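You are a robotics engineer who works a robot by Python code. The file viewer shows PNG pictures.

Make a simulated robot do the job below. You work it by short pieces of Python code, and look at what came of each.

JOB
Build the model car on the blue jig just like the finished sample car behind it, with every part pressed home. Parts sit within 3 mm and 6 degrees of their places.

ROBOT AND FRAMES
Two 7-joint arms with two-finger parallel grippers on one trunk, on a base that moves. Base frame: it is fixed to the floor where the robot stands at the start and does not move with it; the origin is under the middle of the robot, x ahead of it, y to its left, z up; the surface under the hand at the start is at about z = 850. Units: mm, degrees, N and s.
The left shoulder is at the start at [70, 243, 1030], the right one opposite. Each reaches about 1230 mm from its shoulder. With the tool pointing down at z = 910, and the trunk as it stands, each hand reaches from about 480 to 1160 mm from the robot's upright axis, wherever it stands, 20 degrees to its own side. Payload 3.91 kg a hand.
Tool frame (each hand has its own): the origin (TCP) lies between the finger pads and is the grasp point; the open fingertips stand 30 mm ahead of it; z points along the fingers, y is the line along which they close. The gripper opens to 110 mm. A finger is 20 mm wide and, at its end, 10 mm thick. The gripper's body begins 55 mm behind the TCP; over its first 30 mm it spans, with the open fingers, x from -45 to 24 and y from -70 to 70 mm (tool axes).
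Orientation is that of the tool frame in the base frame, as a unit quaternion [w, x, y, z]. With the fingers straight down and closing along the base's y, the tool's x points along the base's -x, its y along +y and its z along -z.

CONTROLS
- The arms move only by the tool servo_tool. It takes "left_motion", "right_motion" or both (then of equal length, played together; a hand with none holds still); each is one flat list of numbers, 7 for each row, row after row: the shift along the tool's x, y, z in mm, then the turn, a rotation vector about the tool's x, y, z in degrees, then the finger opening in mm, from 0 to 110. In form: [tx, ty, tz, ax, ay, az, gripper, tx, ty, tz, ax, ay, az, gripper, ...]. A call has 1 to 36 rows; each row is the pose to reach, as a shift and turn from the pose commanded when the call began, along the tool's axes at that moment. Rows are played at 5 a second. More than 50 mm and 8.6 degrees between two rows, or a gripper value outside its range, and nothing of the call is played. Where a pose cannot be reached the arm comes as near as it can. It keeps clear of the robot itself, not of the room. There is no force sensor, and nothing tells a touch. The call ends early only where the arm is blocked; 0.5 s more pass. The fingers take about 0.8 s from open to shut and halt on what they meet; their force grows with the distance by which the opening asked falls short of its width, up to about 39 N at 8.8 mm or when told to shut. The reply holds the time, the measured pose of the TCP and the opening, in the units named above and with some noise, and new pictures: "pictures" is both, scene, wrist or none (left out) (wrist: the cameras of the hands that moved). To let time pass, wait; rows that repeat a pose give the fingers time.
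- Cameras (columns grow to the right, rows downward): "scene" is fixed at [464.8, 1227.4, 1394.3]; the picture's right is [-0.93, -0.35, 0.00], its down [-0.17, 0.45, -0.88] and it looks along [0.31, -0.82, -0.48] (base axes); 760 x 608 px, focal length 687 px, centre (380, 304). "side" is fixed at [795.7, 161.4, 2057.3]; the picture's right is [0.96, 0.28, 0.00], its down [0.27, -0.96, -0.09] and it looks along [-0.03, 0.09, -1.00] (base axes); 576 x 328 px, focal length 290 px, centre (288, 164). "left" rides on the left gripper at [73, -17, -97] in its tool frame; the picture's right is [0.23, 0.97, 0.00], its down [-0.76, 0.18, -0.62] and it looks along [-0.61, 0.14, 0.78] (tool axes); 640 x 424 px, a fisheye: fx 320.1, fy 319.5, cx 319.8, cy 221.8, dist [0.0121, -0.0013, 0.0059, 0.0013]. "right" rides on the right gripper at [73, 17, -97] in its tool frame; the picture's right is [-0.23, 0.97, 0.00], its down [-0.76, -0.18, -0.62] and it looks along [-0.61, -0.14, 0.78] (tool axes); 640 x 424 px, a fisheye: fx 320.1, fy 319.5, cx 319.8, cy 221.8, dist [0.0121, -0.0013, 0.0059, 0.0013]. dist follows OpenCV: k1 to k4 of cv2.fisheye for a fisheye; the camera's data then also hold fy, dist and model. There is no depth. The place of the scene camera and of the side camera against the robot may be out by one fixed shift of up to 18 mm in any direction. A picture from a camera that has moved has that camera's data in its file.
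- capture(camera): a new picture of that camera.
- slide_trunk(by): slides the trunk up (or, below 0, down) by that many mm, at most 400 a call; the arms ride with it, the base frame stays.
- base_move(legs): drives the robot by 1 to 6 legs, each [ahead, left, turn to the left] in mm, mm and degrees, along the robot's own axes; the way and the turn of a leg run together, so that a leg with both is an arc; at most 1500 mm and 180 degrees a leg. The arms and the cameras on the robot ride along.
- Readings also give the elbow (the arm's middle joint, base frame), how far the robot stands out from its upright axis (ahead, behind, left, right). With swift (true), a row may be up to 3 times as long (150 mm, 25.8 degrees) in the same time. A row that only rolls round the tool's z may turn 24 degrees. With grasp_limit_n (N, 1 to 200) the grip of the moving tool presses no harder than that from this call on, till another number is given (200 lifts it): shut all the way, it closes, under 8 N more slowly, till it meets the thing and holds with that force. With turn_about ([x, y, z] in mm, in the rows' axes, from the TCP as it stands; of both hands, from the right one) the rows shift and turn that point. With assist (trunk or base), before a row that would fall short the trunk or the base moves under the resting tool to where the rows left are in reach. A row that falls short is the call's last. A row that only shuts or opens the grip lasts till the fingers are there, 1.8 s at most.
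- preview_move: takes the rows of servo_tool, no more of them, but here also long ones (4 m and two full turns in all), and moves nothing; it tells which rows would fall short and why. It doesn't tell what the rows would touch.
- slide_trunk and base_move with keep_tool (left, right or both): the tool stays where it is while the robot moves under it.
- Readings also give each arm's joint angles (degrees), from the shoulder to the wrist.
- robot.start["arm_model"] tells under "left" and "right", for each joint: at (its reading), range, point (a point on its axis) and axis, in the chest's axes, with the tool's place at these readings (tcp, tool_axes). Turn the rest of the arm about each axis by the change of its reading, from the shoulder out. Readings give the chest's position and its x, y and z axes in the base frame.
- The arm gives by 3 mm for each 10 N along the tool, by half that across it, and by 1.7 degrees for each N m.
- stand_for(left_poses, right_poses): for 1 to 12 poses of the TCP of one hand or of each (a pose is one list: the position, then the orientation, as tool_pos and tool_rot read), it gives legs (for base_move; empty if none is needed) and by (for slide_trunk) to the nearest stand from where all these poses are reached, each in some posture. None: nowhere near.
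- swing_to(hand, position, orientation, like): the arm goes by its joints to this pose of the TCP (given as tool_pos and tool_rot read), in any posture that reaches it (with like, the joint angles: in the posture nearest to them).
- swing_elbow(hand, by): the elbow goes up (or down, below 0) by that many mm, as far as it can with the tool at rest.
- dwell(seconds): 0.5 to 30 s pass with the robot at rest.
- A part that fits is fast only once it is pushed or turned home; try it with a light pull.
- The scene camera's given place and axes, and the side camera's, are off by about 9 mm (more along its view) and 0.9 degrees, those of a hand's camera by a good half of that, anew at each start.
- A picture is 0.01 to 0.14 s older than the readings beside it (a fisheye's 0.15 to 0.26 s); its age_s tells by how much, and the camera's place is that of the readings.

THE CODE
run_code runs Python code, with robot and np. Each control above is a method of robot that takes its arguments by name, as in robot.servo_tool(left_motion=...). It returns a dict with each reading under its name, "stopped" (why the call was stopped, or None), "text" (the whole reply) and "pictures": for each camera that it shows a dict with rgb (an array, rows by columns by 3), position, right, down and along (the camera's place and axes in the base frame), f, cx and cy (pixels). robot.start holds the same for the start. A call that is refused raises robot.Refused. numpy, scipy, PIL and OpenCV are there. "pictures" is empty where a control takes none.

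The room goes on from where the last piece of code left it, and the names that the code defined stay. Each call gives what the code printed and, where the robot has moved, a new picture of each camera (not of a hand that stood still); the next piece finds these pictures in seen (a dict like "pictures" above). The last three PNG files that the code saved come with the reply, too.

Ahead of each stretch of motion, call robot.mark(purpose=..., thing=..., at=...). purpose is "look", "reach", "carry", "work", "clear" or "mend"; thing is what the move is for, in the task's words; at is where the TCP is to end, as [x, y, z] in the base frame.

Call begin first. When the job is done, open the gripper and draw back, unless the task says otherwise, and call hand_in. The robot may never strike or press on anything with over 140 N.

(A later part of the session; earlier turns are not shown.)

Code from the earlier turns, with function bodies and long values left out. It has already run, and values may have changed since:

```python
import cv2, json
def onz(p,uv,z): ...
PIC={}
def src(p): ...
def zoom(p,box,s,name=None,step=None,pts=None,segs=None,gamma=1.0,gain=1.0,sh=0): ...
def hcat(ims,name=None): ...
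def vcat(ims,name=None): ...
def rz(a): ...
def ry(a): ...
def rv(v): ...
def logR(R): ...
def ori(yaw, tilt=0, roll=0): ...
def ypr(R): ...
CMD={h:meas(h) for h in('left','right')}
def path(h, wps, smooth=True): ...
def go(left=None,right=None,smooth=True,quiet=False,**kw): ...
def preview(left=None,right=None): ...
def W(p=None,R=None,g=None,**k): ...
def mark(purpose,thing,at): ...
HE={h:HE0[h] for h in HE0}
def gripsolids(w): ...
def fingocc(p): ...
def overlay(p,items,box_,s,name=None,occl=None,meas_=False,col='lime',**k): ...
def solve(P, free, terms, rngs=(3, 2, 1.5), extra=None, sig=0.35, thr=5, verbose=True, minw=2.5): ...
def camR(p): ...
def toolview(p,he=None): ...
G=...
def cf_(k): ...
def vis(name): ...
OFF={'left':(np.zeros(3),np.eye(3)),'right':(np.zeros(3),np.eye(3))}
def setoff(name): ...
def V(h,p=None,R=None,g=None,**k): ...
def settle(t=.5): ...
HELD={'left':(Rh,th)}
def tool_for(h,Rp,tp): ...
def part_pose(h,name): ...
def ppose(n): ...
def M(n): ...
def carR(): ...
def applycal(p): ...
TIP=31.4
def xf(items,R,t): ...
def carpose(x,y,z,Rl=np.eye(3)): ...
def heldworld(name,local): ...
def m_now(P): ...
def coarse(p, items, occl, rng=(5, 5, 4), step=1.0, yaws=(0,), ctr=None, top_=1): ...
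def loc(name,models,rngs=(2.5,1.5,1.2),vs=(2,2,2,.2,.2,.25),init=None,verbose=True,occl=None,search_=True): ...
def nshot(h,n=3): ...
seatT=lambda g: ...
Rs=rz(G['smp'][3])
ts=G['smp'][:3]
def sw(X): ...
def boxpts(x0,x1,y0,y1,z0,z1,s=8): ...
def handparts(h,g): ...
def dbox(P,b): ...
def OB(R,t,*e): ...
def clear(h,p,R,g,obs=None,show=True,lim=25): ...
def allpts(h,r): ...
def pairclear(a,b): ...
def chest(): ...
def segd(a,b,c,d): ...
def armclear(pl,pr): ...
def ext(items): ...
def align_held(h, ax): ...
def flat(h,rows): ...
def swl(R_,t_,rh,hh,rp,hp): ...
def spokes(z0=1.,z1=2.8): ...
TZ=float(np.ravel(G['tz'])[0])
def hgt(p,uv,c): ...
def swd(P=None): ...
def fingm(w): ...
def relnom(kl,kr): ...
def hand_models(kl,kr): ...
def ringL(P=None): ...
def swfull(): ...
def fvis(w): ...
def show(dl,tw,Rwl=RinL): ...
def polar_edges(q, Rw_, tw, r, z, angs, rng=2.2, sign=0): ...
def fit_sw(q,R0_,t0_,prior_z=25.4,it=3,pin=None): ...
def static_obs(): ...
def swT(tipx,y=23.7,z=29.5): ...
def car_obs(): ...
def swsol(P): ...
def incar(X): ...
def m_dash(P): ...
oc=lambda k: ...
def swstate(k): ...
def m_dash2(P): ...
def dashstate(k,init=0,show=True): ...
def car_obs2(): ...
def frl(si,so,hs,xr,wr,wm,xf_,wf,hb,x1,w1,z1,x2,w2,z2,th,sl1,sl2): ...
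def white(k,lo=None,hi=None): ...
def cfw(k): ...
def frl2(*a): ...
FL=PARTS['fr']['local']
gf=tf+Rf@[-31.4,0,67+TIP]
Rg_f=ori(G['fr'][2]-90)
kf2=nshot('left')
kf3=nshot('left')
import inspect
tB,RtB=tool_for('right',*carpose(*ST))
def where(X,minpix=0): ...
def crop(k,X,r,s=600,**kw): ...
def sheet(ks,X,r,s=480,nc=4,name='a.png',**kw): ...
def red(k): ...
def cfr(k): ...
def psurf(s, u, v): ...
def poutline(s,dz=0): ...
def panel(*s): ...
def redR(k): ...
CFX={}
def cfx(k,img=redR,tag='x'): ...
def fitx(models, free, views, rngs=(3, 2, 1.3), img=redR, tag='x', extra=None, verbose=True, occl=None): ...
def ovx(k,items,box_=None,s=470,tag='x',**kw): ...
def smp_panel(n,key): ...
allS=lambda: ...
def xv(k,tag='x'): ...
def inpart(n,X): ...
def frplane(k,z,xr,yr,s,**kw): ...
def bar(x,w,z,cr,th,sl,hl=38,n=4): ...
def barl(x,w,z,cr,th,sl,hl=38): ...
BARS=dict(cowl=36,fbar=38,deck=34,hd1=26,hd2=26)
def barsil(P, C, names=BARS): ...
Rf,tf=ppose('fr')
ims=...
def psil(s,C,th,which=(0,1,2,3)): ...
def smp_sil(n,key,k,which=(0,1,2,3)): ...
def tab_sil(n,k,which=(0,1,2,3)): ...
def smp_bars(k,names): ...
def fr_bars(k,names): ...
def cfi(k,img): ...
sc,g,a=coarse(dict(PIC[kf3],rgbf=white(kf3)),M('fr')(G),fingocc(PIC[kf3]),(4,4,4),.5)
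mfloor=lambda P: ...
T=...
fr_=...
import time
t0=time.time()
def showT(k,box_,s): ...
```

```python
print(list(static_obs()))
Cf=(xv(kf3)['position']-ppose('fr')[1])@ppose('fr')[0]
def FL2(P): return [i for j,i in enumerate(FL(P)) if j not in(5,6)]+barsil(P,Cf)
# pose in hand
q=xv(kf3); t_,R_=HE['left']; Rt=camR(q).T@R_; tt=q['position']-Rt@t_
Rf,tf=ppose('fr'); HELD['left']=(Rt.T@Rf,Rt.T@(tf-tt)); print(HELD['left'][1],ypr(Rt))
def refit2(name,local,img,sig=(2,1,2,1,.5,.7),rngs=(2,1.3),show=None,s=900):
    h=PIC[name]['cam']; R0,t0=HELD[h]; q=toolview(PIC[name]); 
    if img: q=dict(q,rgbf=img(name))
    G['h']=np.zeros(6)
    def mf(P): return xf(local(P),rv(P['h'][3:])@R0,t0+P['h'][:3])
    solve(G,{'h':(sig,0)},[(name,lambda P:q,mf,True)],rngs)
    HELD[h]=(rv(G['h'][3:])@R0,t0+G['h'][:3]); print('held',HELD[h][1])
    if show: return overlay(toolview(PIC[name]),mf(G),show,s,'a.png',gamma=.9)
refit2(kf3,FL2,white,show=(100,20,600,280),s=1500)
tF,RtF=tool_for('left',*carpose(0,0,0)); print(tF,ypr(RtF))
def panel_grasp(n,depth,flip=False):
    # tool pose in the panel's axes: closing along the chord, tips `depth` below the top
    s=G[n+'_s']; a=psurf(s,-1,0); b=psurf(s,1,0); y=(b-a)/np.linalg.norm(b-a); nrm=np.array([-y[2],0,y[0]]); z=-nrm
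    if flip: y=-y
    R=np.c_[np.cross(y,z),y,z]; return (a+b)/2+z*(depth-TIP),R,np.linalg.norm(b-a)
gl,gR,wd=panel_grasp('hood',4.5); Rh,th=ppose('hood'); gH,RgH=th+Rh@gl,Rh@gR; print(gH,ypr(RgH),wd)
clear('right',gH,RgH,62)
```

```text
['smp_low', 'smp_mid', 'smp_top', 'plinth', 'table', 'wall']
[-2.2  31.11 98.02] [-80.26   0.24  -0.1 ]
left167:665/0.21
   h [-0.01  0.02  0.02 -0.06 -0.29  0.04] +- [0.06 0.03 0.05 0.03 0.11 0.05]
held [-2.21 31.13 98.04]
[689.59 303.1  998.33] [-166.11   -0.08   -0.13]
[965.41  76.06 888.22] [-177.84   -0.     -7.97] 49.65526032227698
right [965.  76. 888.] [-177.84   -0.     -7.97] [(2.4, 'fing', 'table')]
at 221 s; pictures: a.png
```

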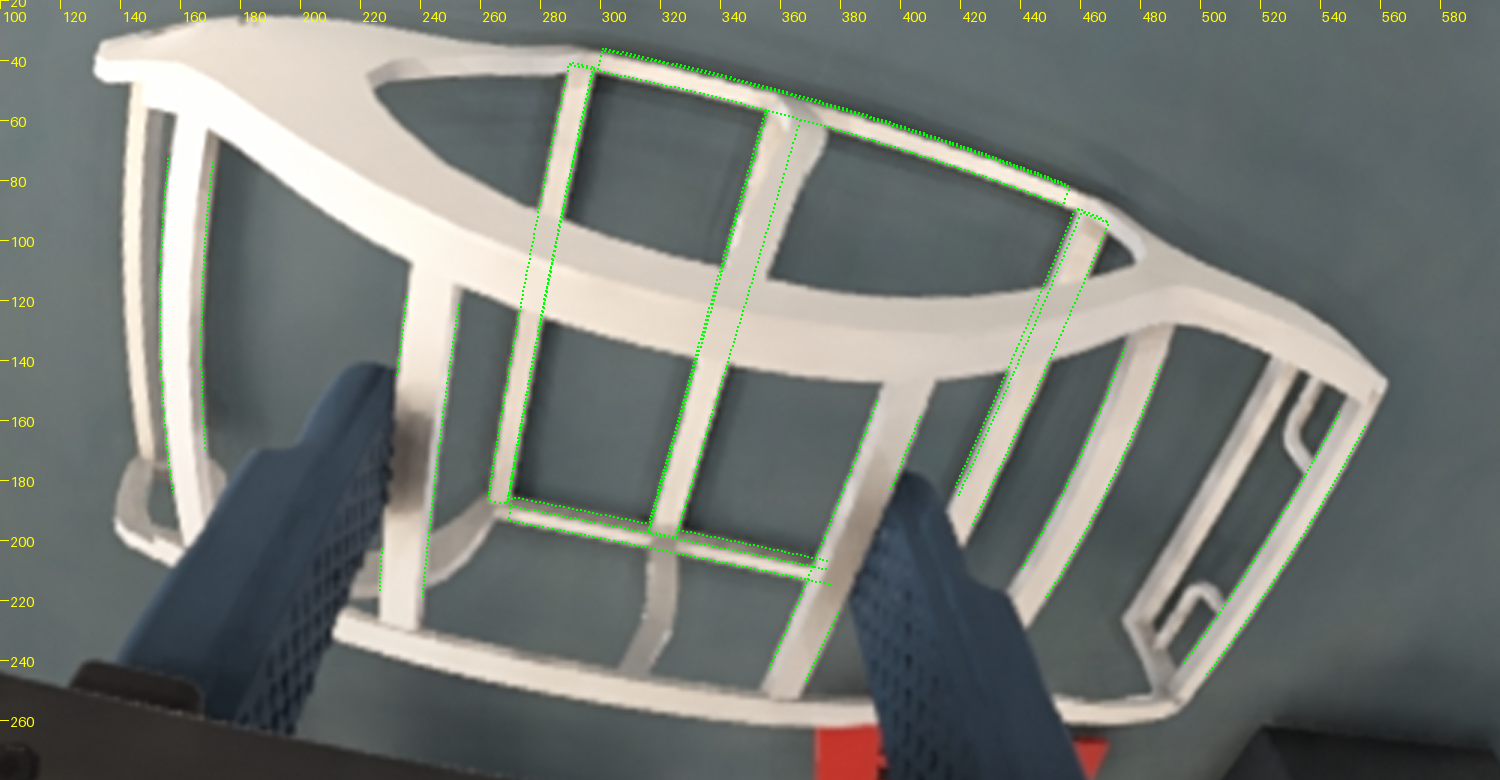

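```python
offr=OFF['right']; OFF['right']=(np.array([.4,1.1,-1.8]),offr[1])
pw=tB-RtB[:,2]*45
mark('clear','far front seat',pw)
go(right=[V('right',tB,RtB,v=7),V('right',tB,RtB,14,n=1),V('right',tB,RtB,14,n=2)],smooth=False,quiet=True)
pl,Rl=CMD['left']
wr=[V('right',pw,RtB,14,v=18)]
wl=[W(pl+[0,0,25],Rl,v=10)]
go(left=wl,right=wr)
OFF['right']=(np.array([.8,3.5,-2.]),np.eye(3)); OFF['left']=(np.array([-1,-.5,-1.8]),np.eye(3))
preH=gH-RgH[:,2]*32
wr=[V('right',(790,190,1010),ori(-170,0,2),35),V('right',preH+[-10,0,35],RgH,62),V('right',preH,RgH,62,v=20)]
wl=[W(pl+[0,0,130],Rl,v=35),V('left',(690,420,1085),ori(-125),v=25,w=7),V('left',tF+[0,0,78],RtF,v=25,w=7)]
a,b=path('left',wl),path('right',wr); print(len(a),len(b),pairclear(a,b))
preview(left=wl,right=wr)
```

```text
left [690.4 537.7 974.6] [-80.18   0.32  -0.03] w 72.7 | err [0.18 1.61 3.96] [-0.27 -0.13  0.17] | q [ 114.   86.  -98.  120.   99. -103.  -45.]
right [714.9 289.  994. ] [-166.44    0.37    7.  ] w 14.5 | err [-1.11 -0.16 -0.14] [-0.22  0.23 -0.02] | q [111.  -1. -93.  94. -71.  91.  80.]
17 11 [120, 162, 203, 233, 241, 249, 265, 287, 302, 298, 292, 283, 269, 253, 240, 230, 225]
left left hand would fall short: row 12, 13, 14, 15, 16, 17, 18 (row 12: the arm would meet the other arm; short by 19.0 mm and 7.0 degrees; the last pose is in reach with the trunk moved by -200.0 mm; with assist the robot looks for a place from which the rows are in reach)
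right every row is in reach
at 223 s; pictures: scene, right, left, side
```

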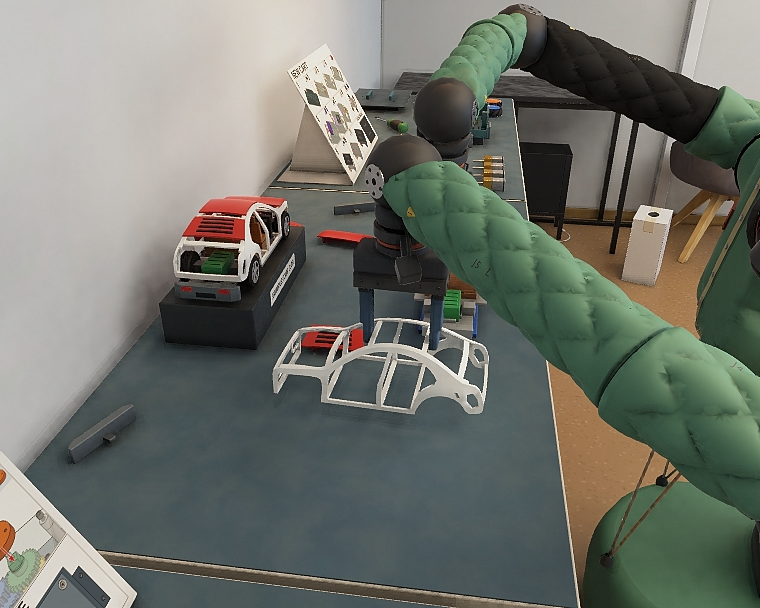

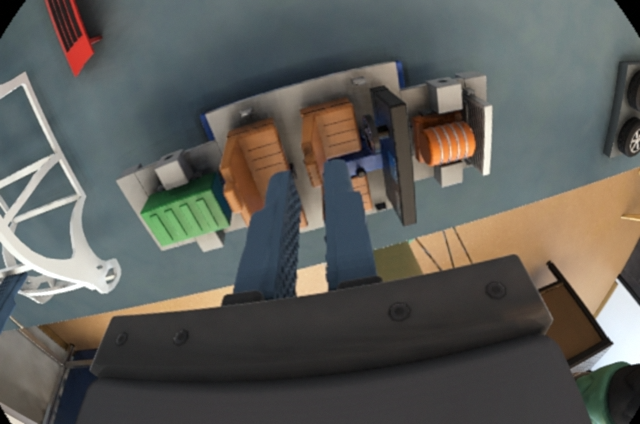

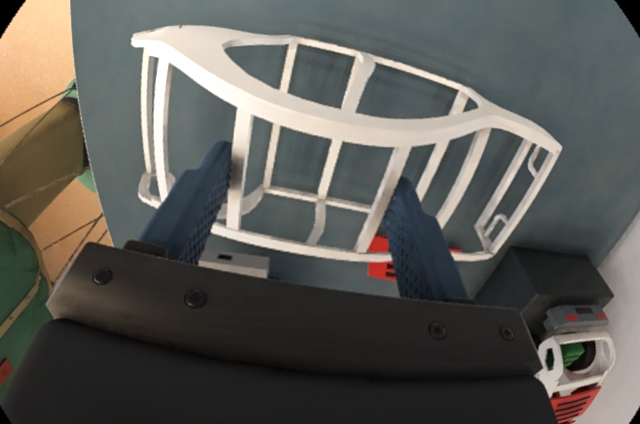

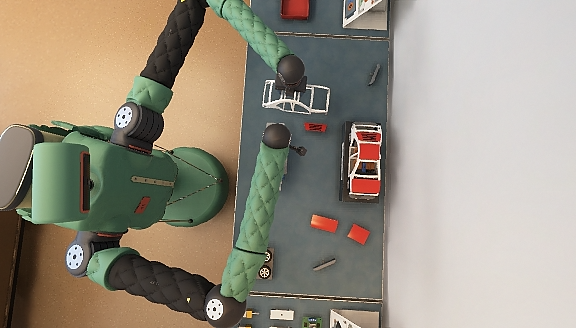

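```python
def preview2(wl,wr):
    a,b=path('left',wl),path('right',wr); n=max(len(a),len(b)); a+=[a[-1]]*(n-len(a)); b+=[b[-1]]*(n-len(b))
    t=robot.preview_move(left_motion=flat('left',a[:36]),right_motion=flat('right',b[:36]))['text']; print(t); return t
t=preview2(wl,wr)
if 'short' not in t:
    mark('carry','body frame',tF+[0,0,78])
    go(left=wl,right=wr)
    settle(); kfa=nshot('left'); kh1=nshot('right')
    hcat([zoom(PIC[kfa],(0,0,640,330),1.5),zoom(PIC[kh1],(0,0,640,330),1.5)],'a.png')
```

```text
every row is in reach
left [ 688.8  302.3 1076.9] [-165.98   -0.21    0.14] w 72.7 | err [ 0.21 -0.3   2.37] [-0.24 -0.2   0.13] | q [ 118.   65.  -92.  126.  113. -102. -103.]
right [965.4  75.9 920.2] [-177.81    0.08   -7.8 ] w 62.1 | err [-0.98  0.78  2.29] [-0.17  0.07  0.02] | q [101.  20. -96.  85. -76.  81.  62.]
at 228 s; pictures: scene, right, left, side, a.png
```

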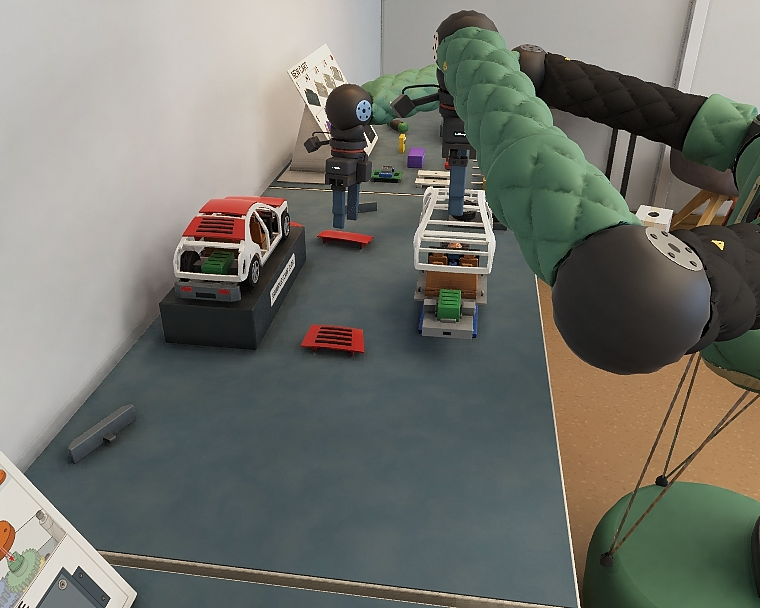

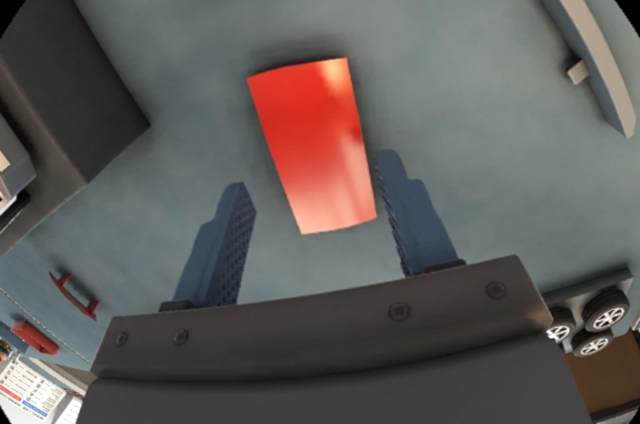

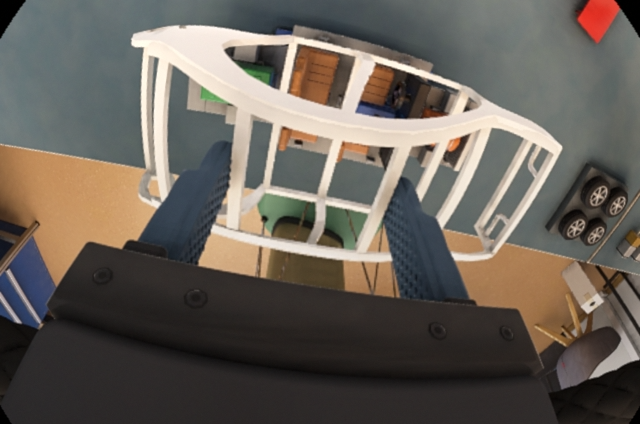

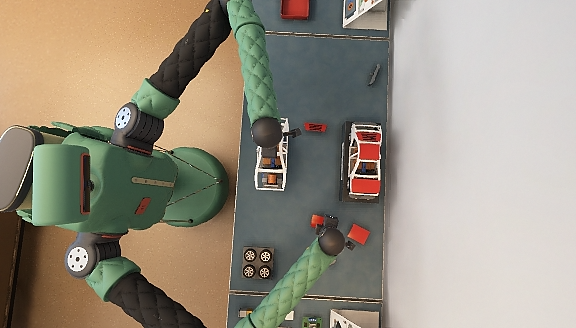

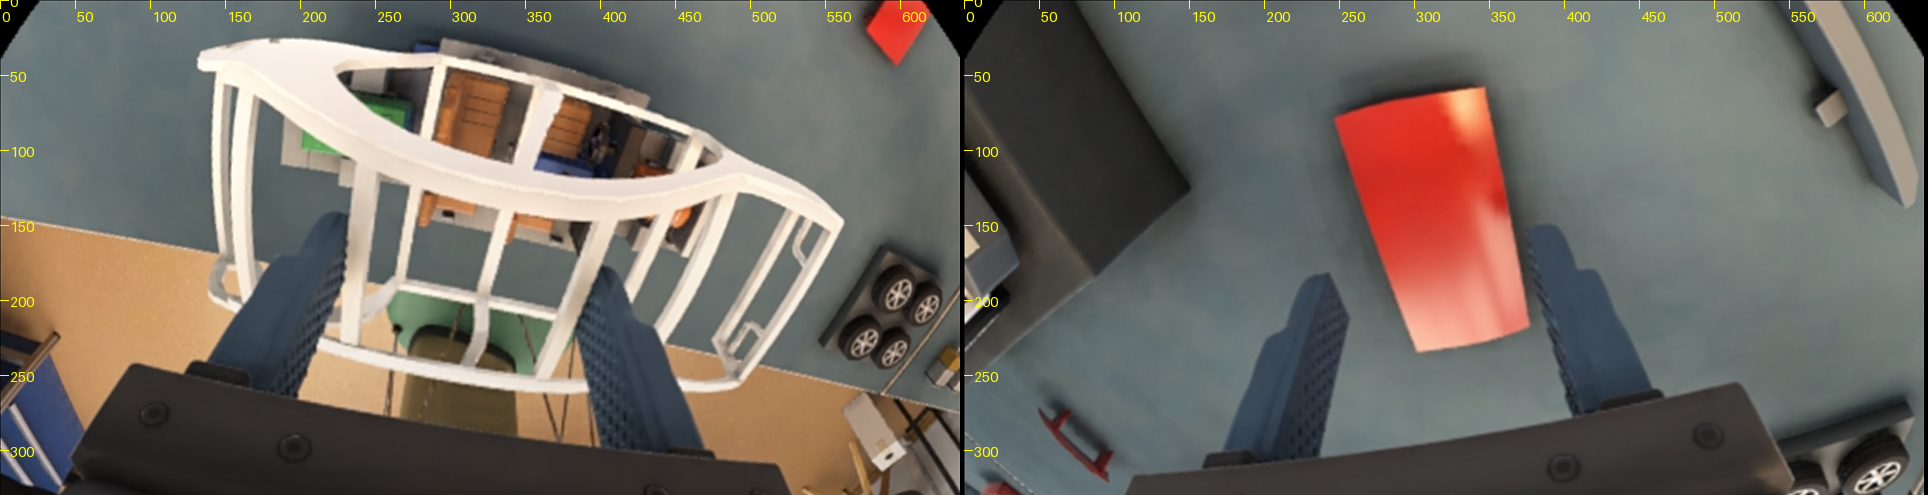

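```python
print(PIC['leftA']['imask'].dtype,PIC['leftA']['imask'].shape,PIC['leftA']['imask'].max())
a=src(PIC[kf3]); fm=(a.min(2)>125)&(np.abs(a[...,0]-a[...,2])<60); fm[:, :120]=False; fm[275:]=False
FM=cv2.dilate(fm.astype(np.uint8),np.ones((3,3),np.uint8),iterations=4)
def fcheck(k,box_=(130,0,570,260),init=None):
    PIC[k]['imask']=(1-FM).astype(PIC['leftA']['imask'].dtype)
    loc(k,[m_now],vs=(1.5,1.5,1.5,.1,.1,.15),init=init)
    PIC[k].pop('imask')
    Rp,tp=part_pose('left',k); Rt,tt=carpose(0,0,0)
    print('part off target (car axes)',carR().T@(tp-tt),'rot',carR().T@logR(Rp@Rt.T))
    overlay(PIC[k],m_now(G),box_,1800,'a.png',gamma=.8)
    im=overlay(PIC[k],[i for i in heldworld(k,FL2) if not(isinstance(i,tuple) and i[0]=='O')],box_,1800,'b.png',gamma=.8)
fcheck(kfa)
```

```text
uint8 (424, 640) 1
left173:101/0.33
   v_left173 [-0.01 -1.75 -1.69 -0.01  0.02  0.07] +- [0.35 0.32 0.4  0.1  0.1  0.08]
vis left173 [ 689.22  300.86 1074.99] [-165.98   -0.03    0.08] cmd-vis [-0.63  1.74 -0.46] [ 0.22  0.01 -0.13] read-vis [-0.22  1.44  1.81] [-0.01 -0.19  0.11]
part off target (car axes) [ 2.5  -0.86 76.78] rot [-0.04 -0.22  0.13]
at 228 s; pictures: a.png, b.png
```

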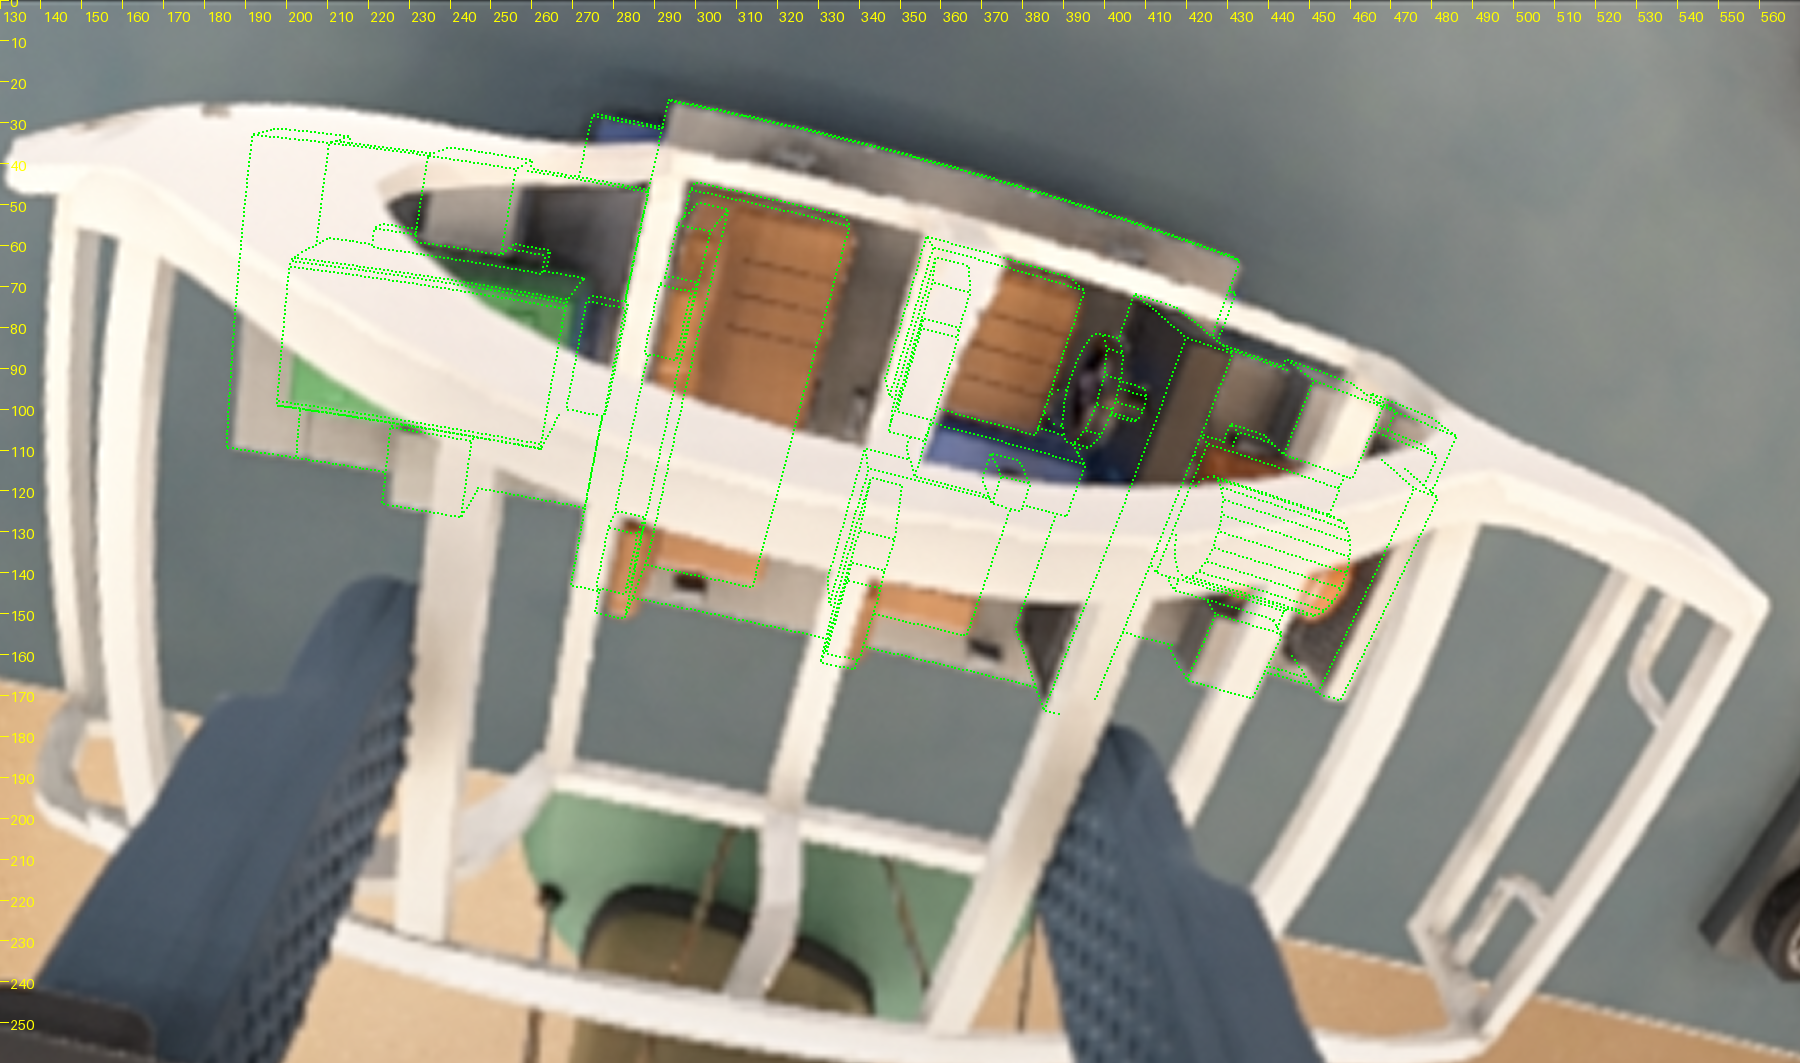

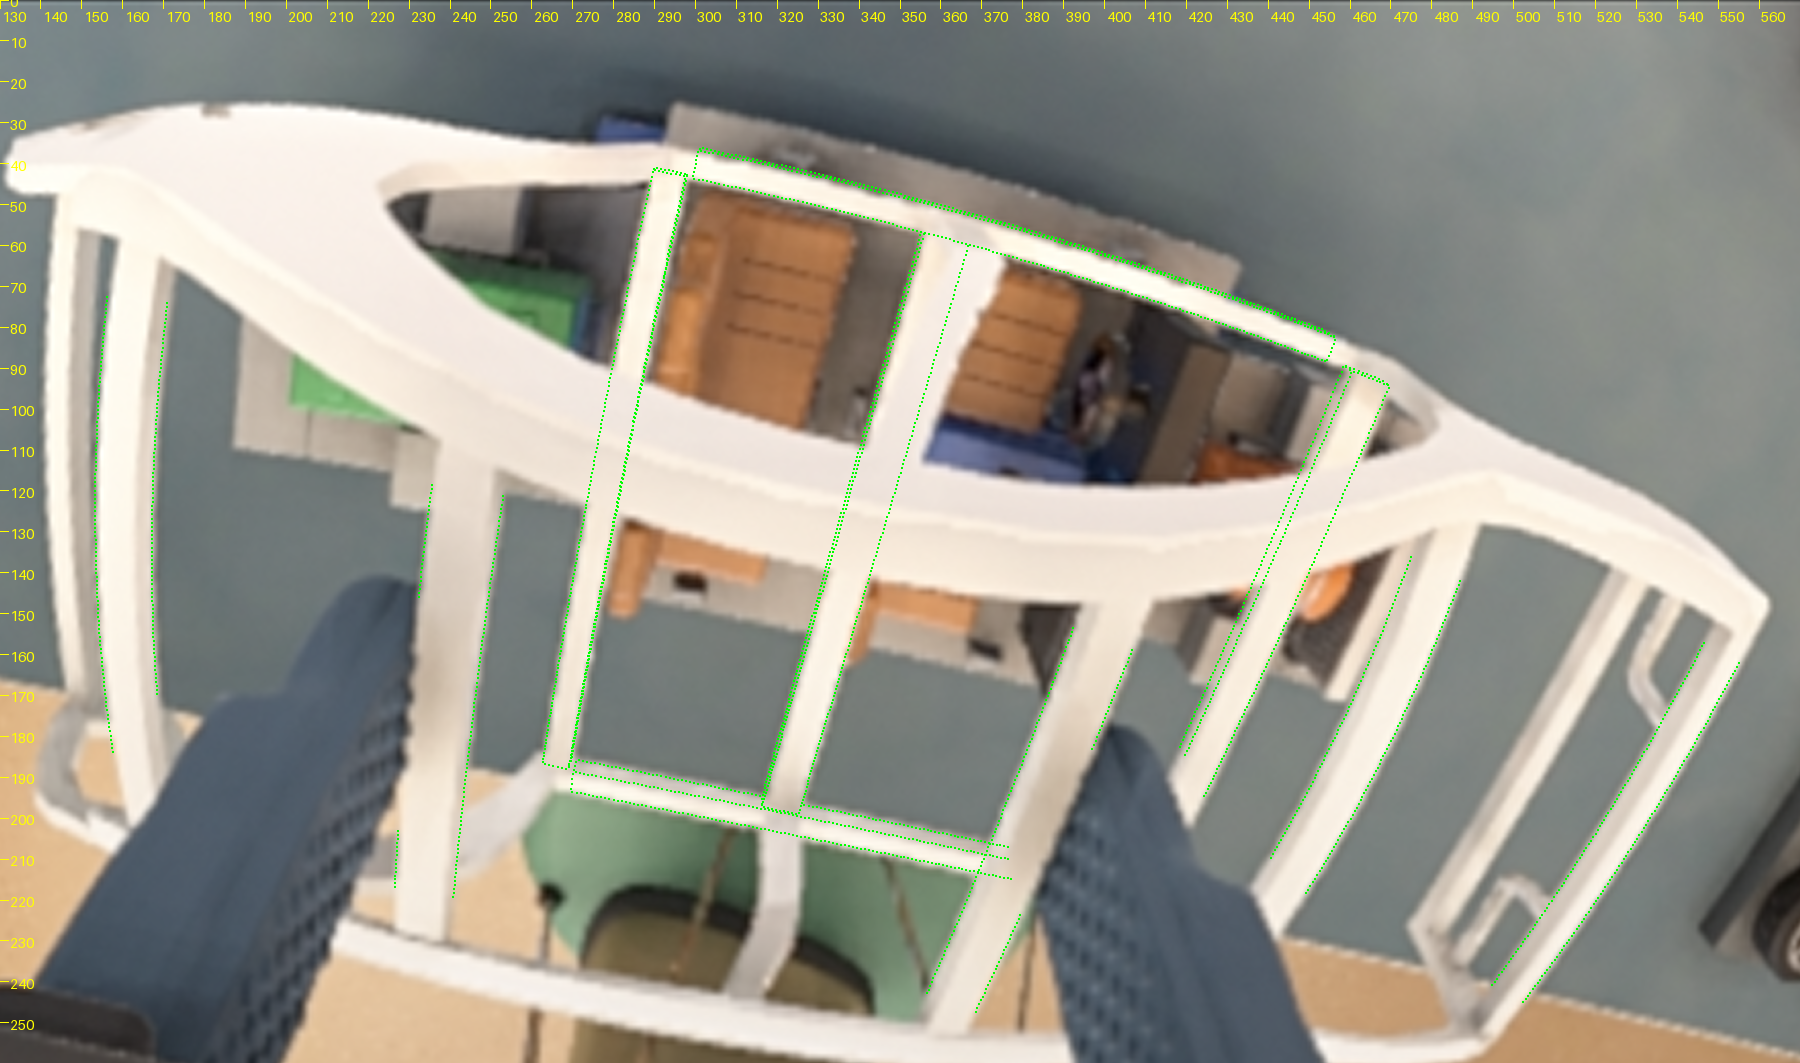

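```python
def fcheck(k,box_=(130,0,570,260),init=None,show=True):
    PIC[k]['imask']=FM
    loc(k,[m_now],vs=(1.5,1.5,1.5,.1,.1,.15),init=init)
    Rp,tp=part_pose('left',k); Rt,tt=carpose(0,0,0)
    print('part off target (car axes)',carR().T@(tp-tt),'rot',carR().T@logR(Rp@Rt.T))
    if show: overlay(PIC[k],m_now(G),box_,1800,'a.png',gamma=.8)
    PIC[k].pop('imask')
fcheck(kfa)
def locp(name,n,img=red,vs=(3,3,3,.1,.1,.2),show=None):
    # localise a hand picture on a loose panel
    p=PIC[name]; G['v_'+name]=np.zeros(6); applycal(p); m=tab_sil(n,name)
    sc,g,a=coarse(dict(p,rgbf=img(name)),m(G),fingocc(p),(5,5,4),1,ctr=p['tp']); G['v_'+name][:3]=-g; applycal(p)
    c=cf_(name); solve(G,{'v_'+name:(vs,0)},[(name,lambda P:dict(c(P),rgbf=img(name)),m,fingocc(p))],(2.5,1.5,1.2)); applycal(p); setoff(name)
    if show: overlay(p,m(G),None,900,show,gamma=.8)
locp(kh1,'hood',show='b.png')
```

```text
left173:212/0.25
   v_left173 [-0.28 -0.64 -0.4   0.01 -0.03  0.04] +- [0.3  0.34 0.28 0.09 0.09 0.06]
vis left173 [ 688.95  301.97 1076.28] [-166.     -0.09    0.08] cmd-vis [-0.35  0.63 -1.75] [ 0.21  0.07 -0.1 ] read-vis [0.05 0.33 0.52] [-0.03 -0.13  0.14]
part off target (car axes) [ 1.35 -0.78 78.06] rot [ 0.02 -0.22  0.1 ]
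right174:186/0.19
   v_right174 [ 3.84 -0.39 -1.73  0.01 -0.01  0.11] +- [0.13 0.12 0.17 0.1  0.09 0.08]
vis right174 [967.37  75.61 918.67] [-177.76    0.13   -7.87] cmd-vis [-0.99 -0.49 -0.76] [ 0.1  -0.13 -0.08] read-vis [-1.77 -0.01  1.23] [-0.06  0.05  0.07]
at 228 s; pictures: a.png, b.png
```

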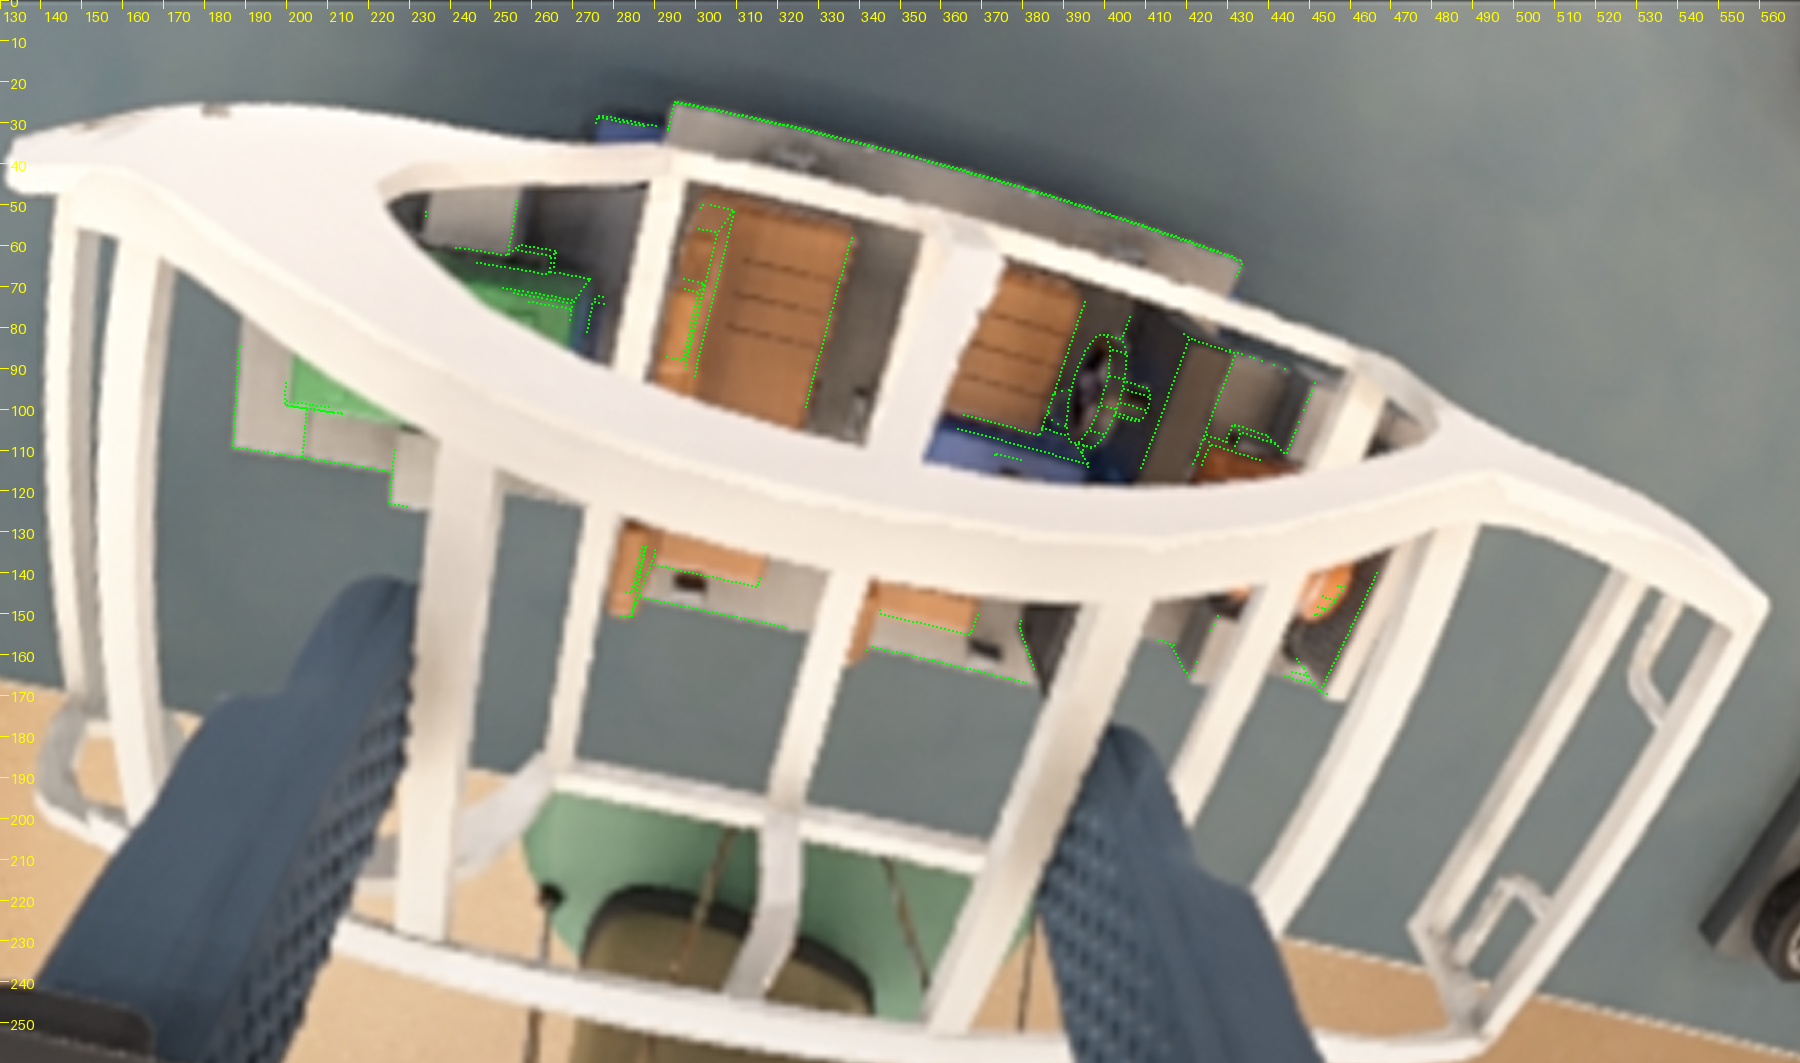

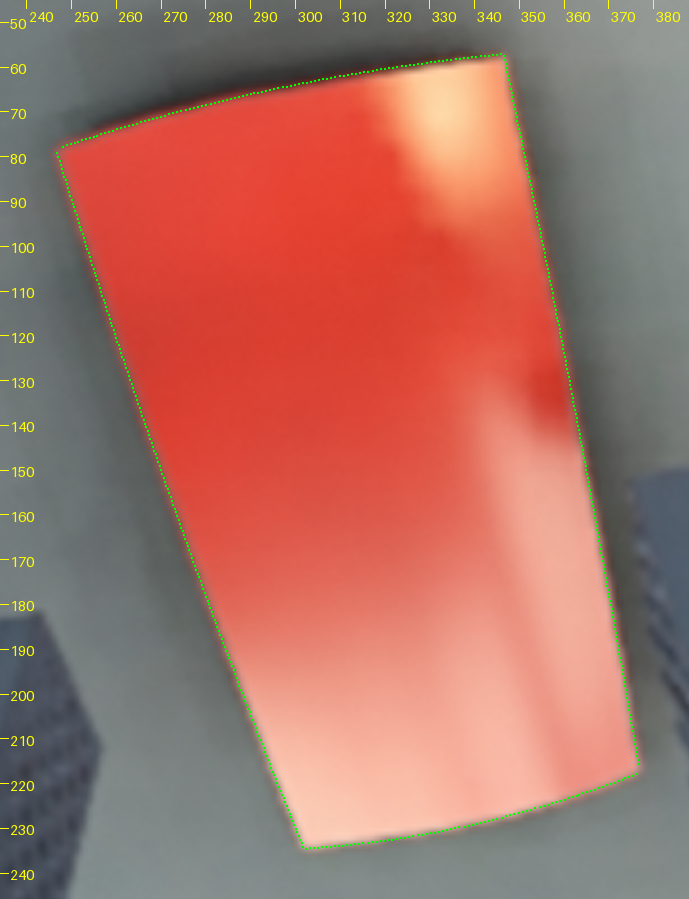

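```python
def Fp(x,y,z): return tF+carR()@np.array([x,y,z],float)
OFF['right']=(np.array([-.5,-.4,-1.2]),OFF['right'][1])
mark('carry','body frame',tF)
go(left=[V('left',Fp(-2,0,68),RtF,v=5),V('left',Fp(-2,0,60),RtF,v=3)],right=[V('right',gH-RgH[:,2]*8,RgH,60,v=10),V('right',gH-RgH[:,2]*1,RgH,60,v=4)])
settle(); kfb=nshot('left'); kh2=nshot('right'); fcheck(kfb); locp(kh2,'hood',show='b.png')
t,R=vis(kh2); print('hood grasp error (tool axes)',RgH.T@(t-gH))
```

```text
left [ 688.2  306.3 1060.1] [-165.98   -0.06   -0.46] w 72.7 | err [-0.53  0.61  3.51] [0.1  0.03 0.23] | q [ 118.   66.  -93.  127.  112. -101. -103.]
right [963.9  74.3 888.5] [-177.72   -0.27   -7.91] w 60.0 | err [-1.02 -1.22  0.49] [-0.15 -0.15  0.19] | q [ 99.  20. -97.  86. -78.  79.  62.]
left175:216/0.32
   v_left175 [-1.49 -0.61 -1.08 -0.    0.01  0.14] +- [0.28 0.32 0.32 0.09 0.1  0.06]
vis left175 [ 688.33  305.97 1058.04] [-165.92    0.02   -0.39] cmd-vis [ 0.4  -0.28 -1.45] [-0.02 -0.09 -0.29] read-vis [-0.13  0.23  2.06] [ 0.08 -0.06 -0.06]
part off target (car axes) [-3.49 -0.58 59.57] rot [-0.09  0.26  0.19]
right176:216/0.23
   v_right176 [ 3.87  0.23 -1.72  0.04 -0.08  0.16] +- [0.08 0.07 0.13 0.1  0.08 0.06]
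vis right176 [965.25  74.3  888.81] [-177.7    -0.22   -7.88] cmd-vis [-0.34  1.21 -0.8 ] [ 0.18  0.1  -0.22] read-vis [-1.35 -0.   -0.21] [ 0.03  0.06 -0.02]
hood grasp error (tool axes) [-0.23  1.65 -0.82]
at 230 s; pictures: scene, right, left, side, a.png, b.png
```

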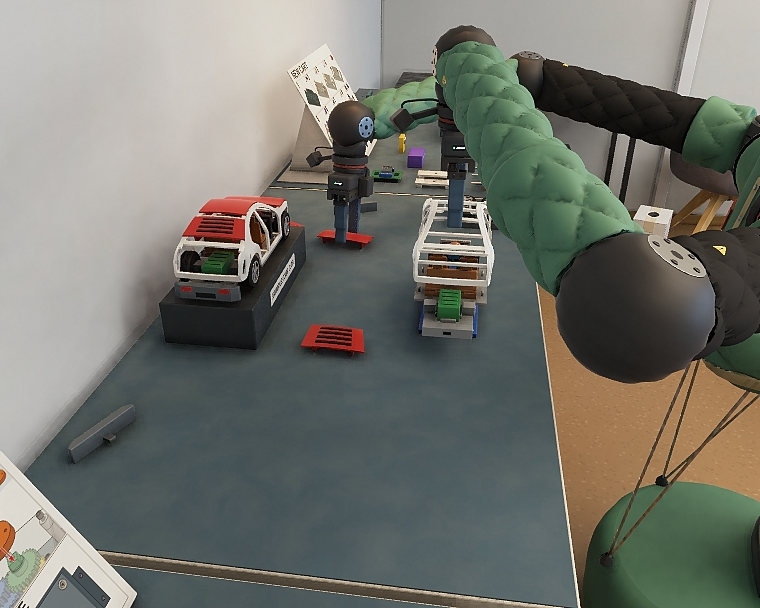

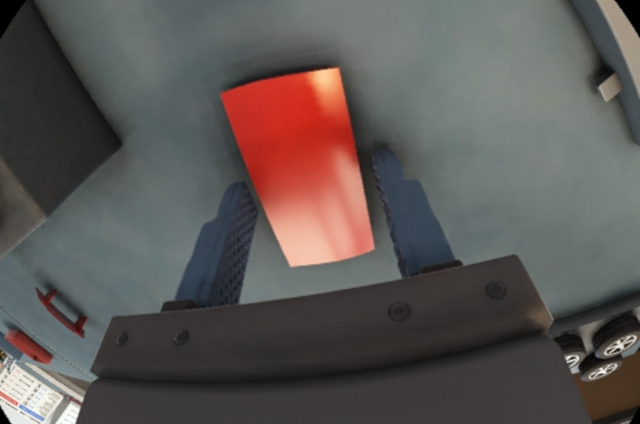

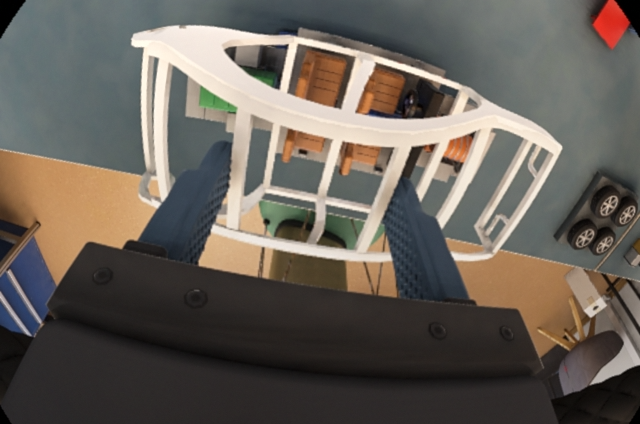

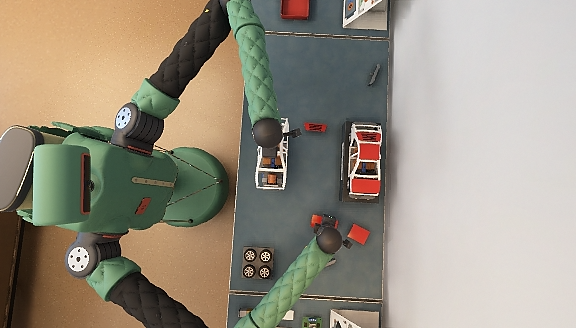

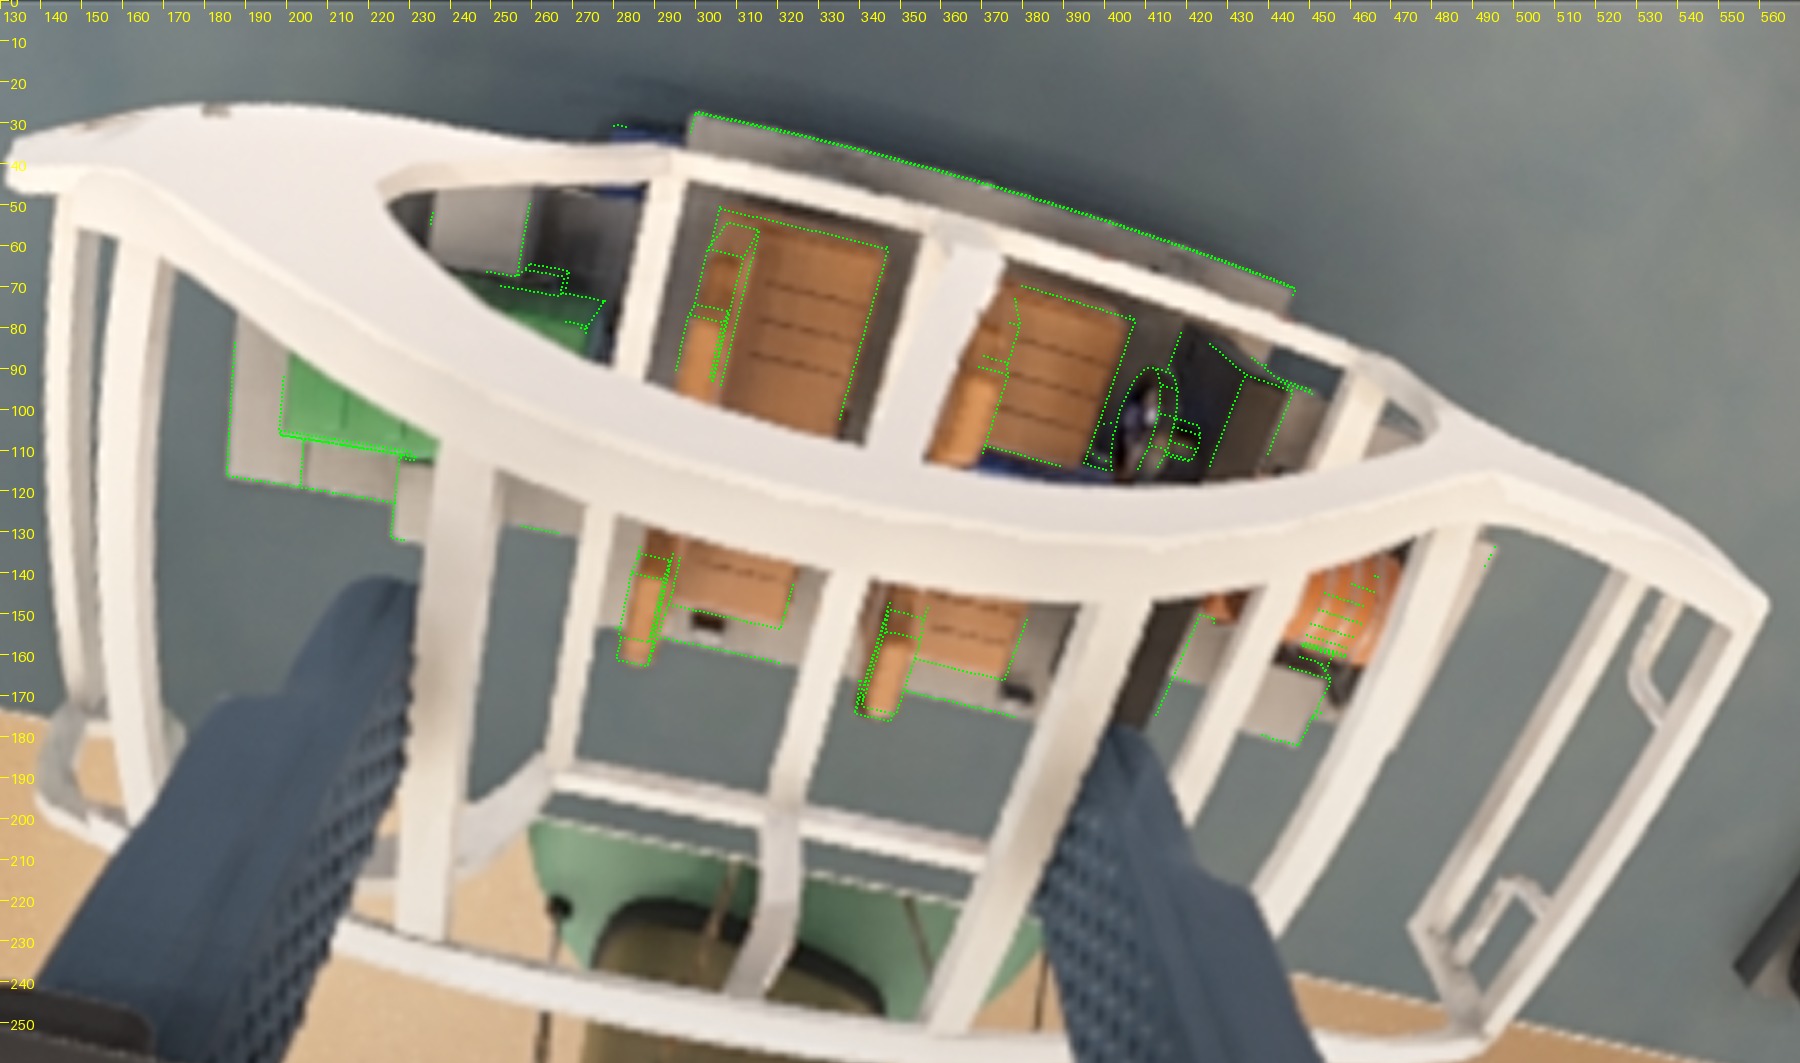

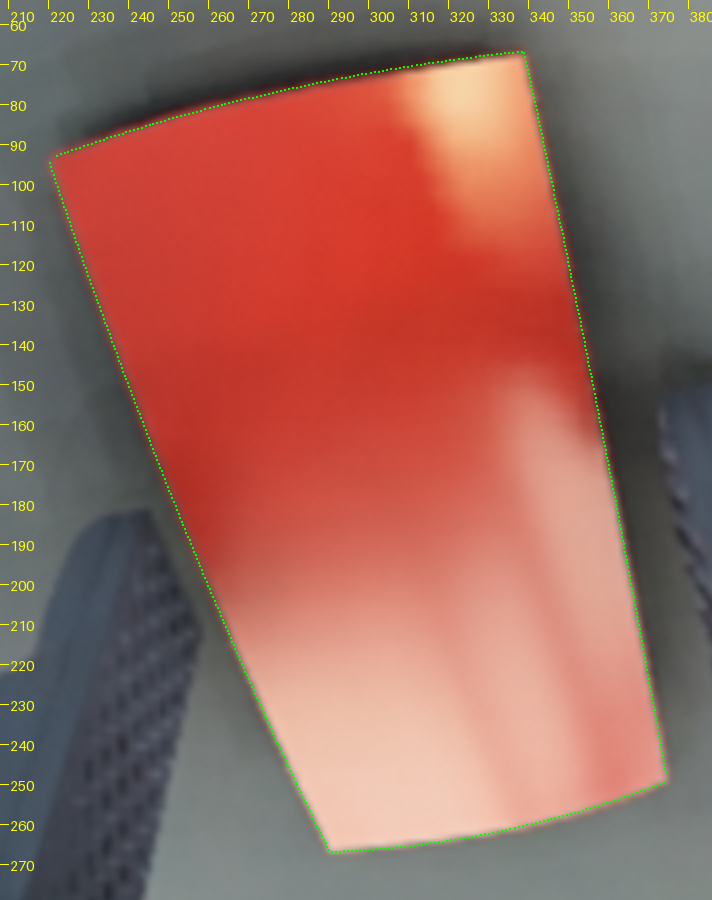

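```python
go(left=[V('left',Fp(-2,0,53),RtF,v=3),V('left',Fp(-.3,0,46),RtF,v=3),V('left',Fp(-.3,0,43),RtF,v=2)],right=[V('right',gH,RgH,57,n=2)])
mark('reach','hood',gH)
go(right=[V('right',gH,RgH,0,n=1),V('right',gH,RgH,0,n=3)],smooth=False,grasp_limit_n=18)
settle(); kfc=nshot('left'); kh3=nshot('right'); fcheck(kfc)
zoom(PIC[kh3],(150,40,470,290),4,'b.png')
```

```text
left [ 689.1  303.9 1041.3] [-166.33   -0.23    0.03] w 72.7 | err [-0.8   0.77  1.42] [-0.1  -0.1   0.07] | q [ 117.   66.  -94.  128.  111. -100. -103.]
right [963.1  76.8 888.9] [-177.93   -0.03   -8.03] w 57.0 | err [-1.98 -0.47  1.48] [-0.12 -0.12  0.12] | q [ 99.  20. -97.  86. -78.  79.  63.]
right [963.2  75.4 889.4] [-177.92    0.19   -8.26] w 49.1 | err [-1.88 -1.87  1.98] [0.11 0.11 0.13] | q [ 99.  20. -97.  86. -78.  80.  63.]
left177:98/0.18
   v_left177 [0.55 0.84 1.23 0.01 0.   0.03] +- [0.39 0.29 0.52 0.09 0.1  0.07]
vis left177 [ 689.53  303.48 1041.41] [-166.34   -0.32   -0.15] cmd-vis [ 0.36 -0.36 -1.53] [-0.09  0.15 -0.06] read-vis [-0.43  0.32  0.09] [-0.19  0.05  0.  ]
part off target (car axes) [-0.39  0.35 43.06] rot [ 0.25  0.01 -0.23]
at 234 s; pictures: scene, right, left, side, a.png, b.png
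```

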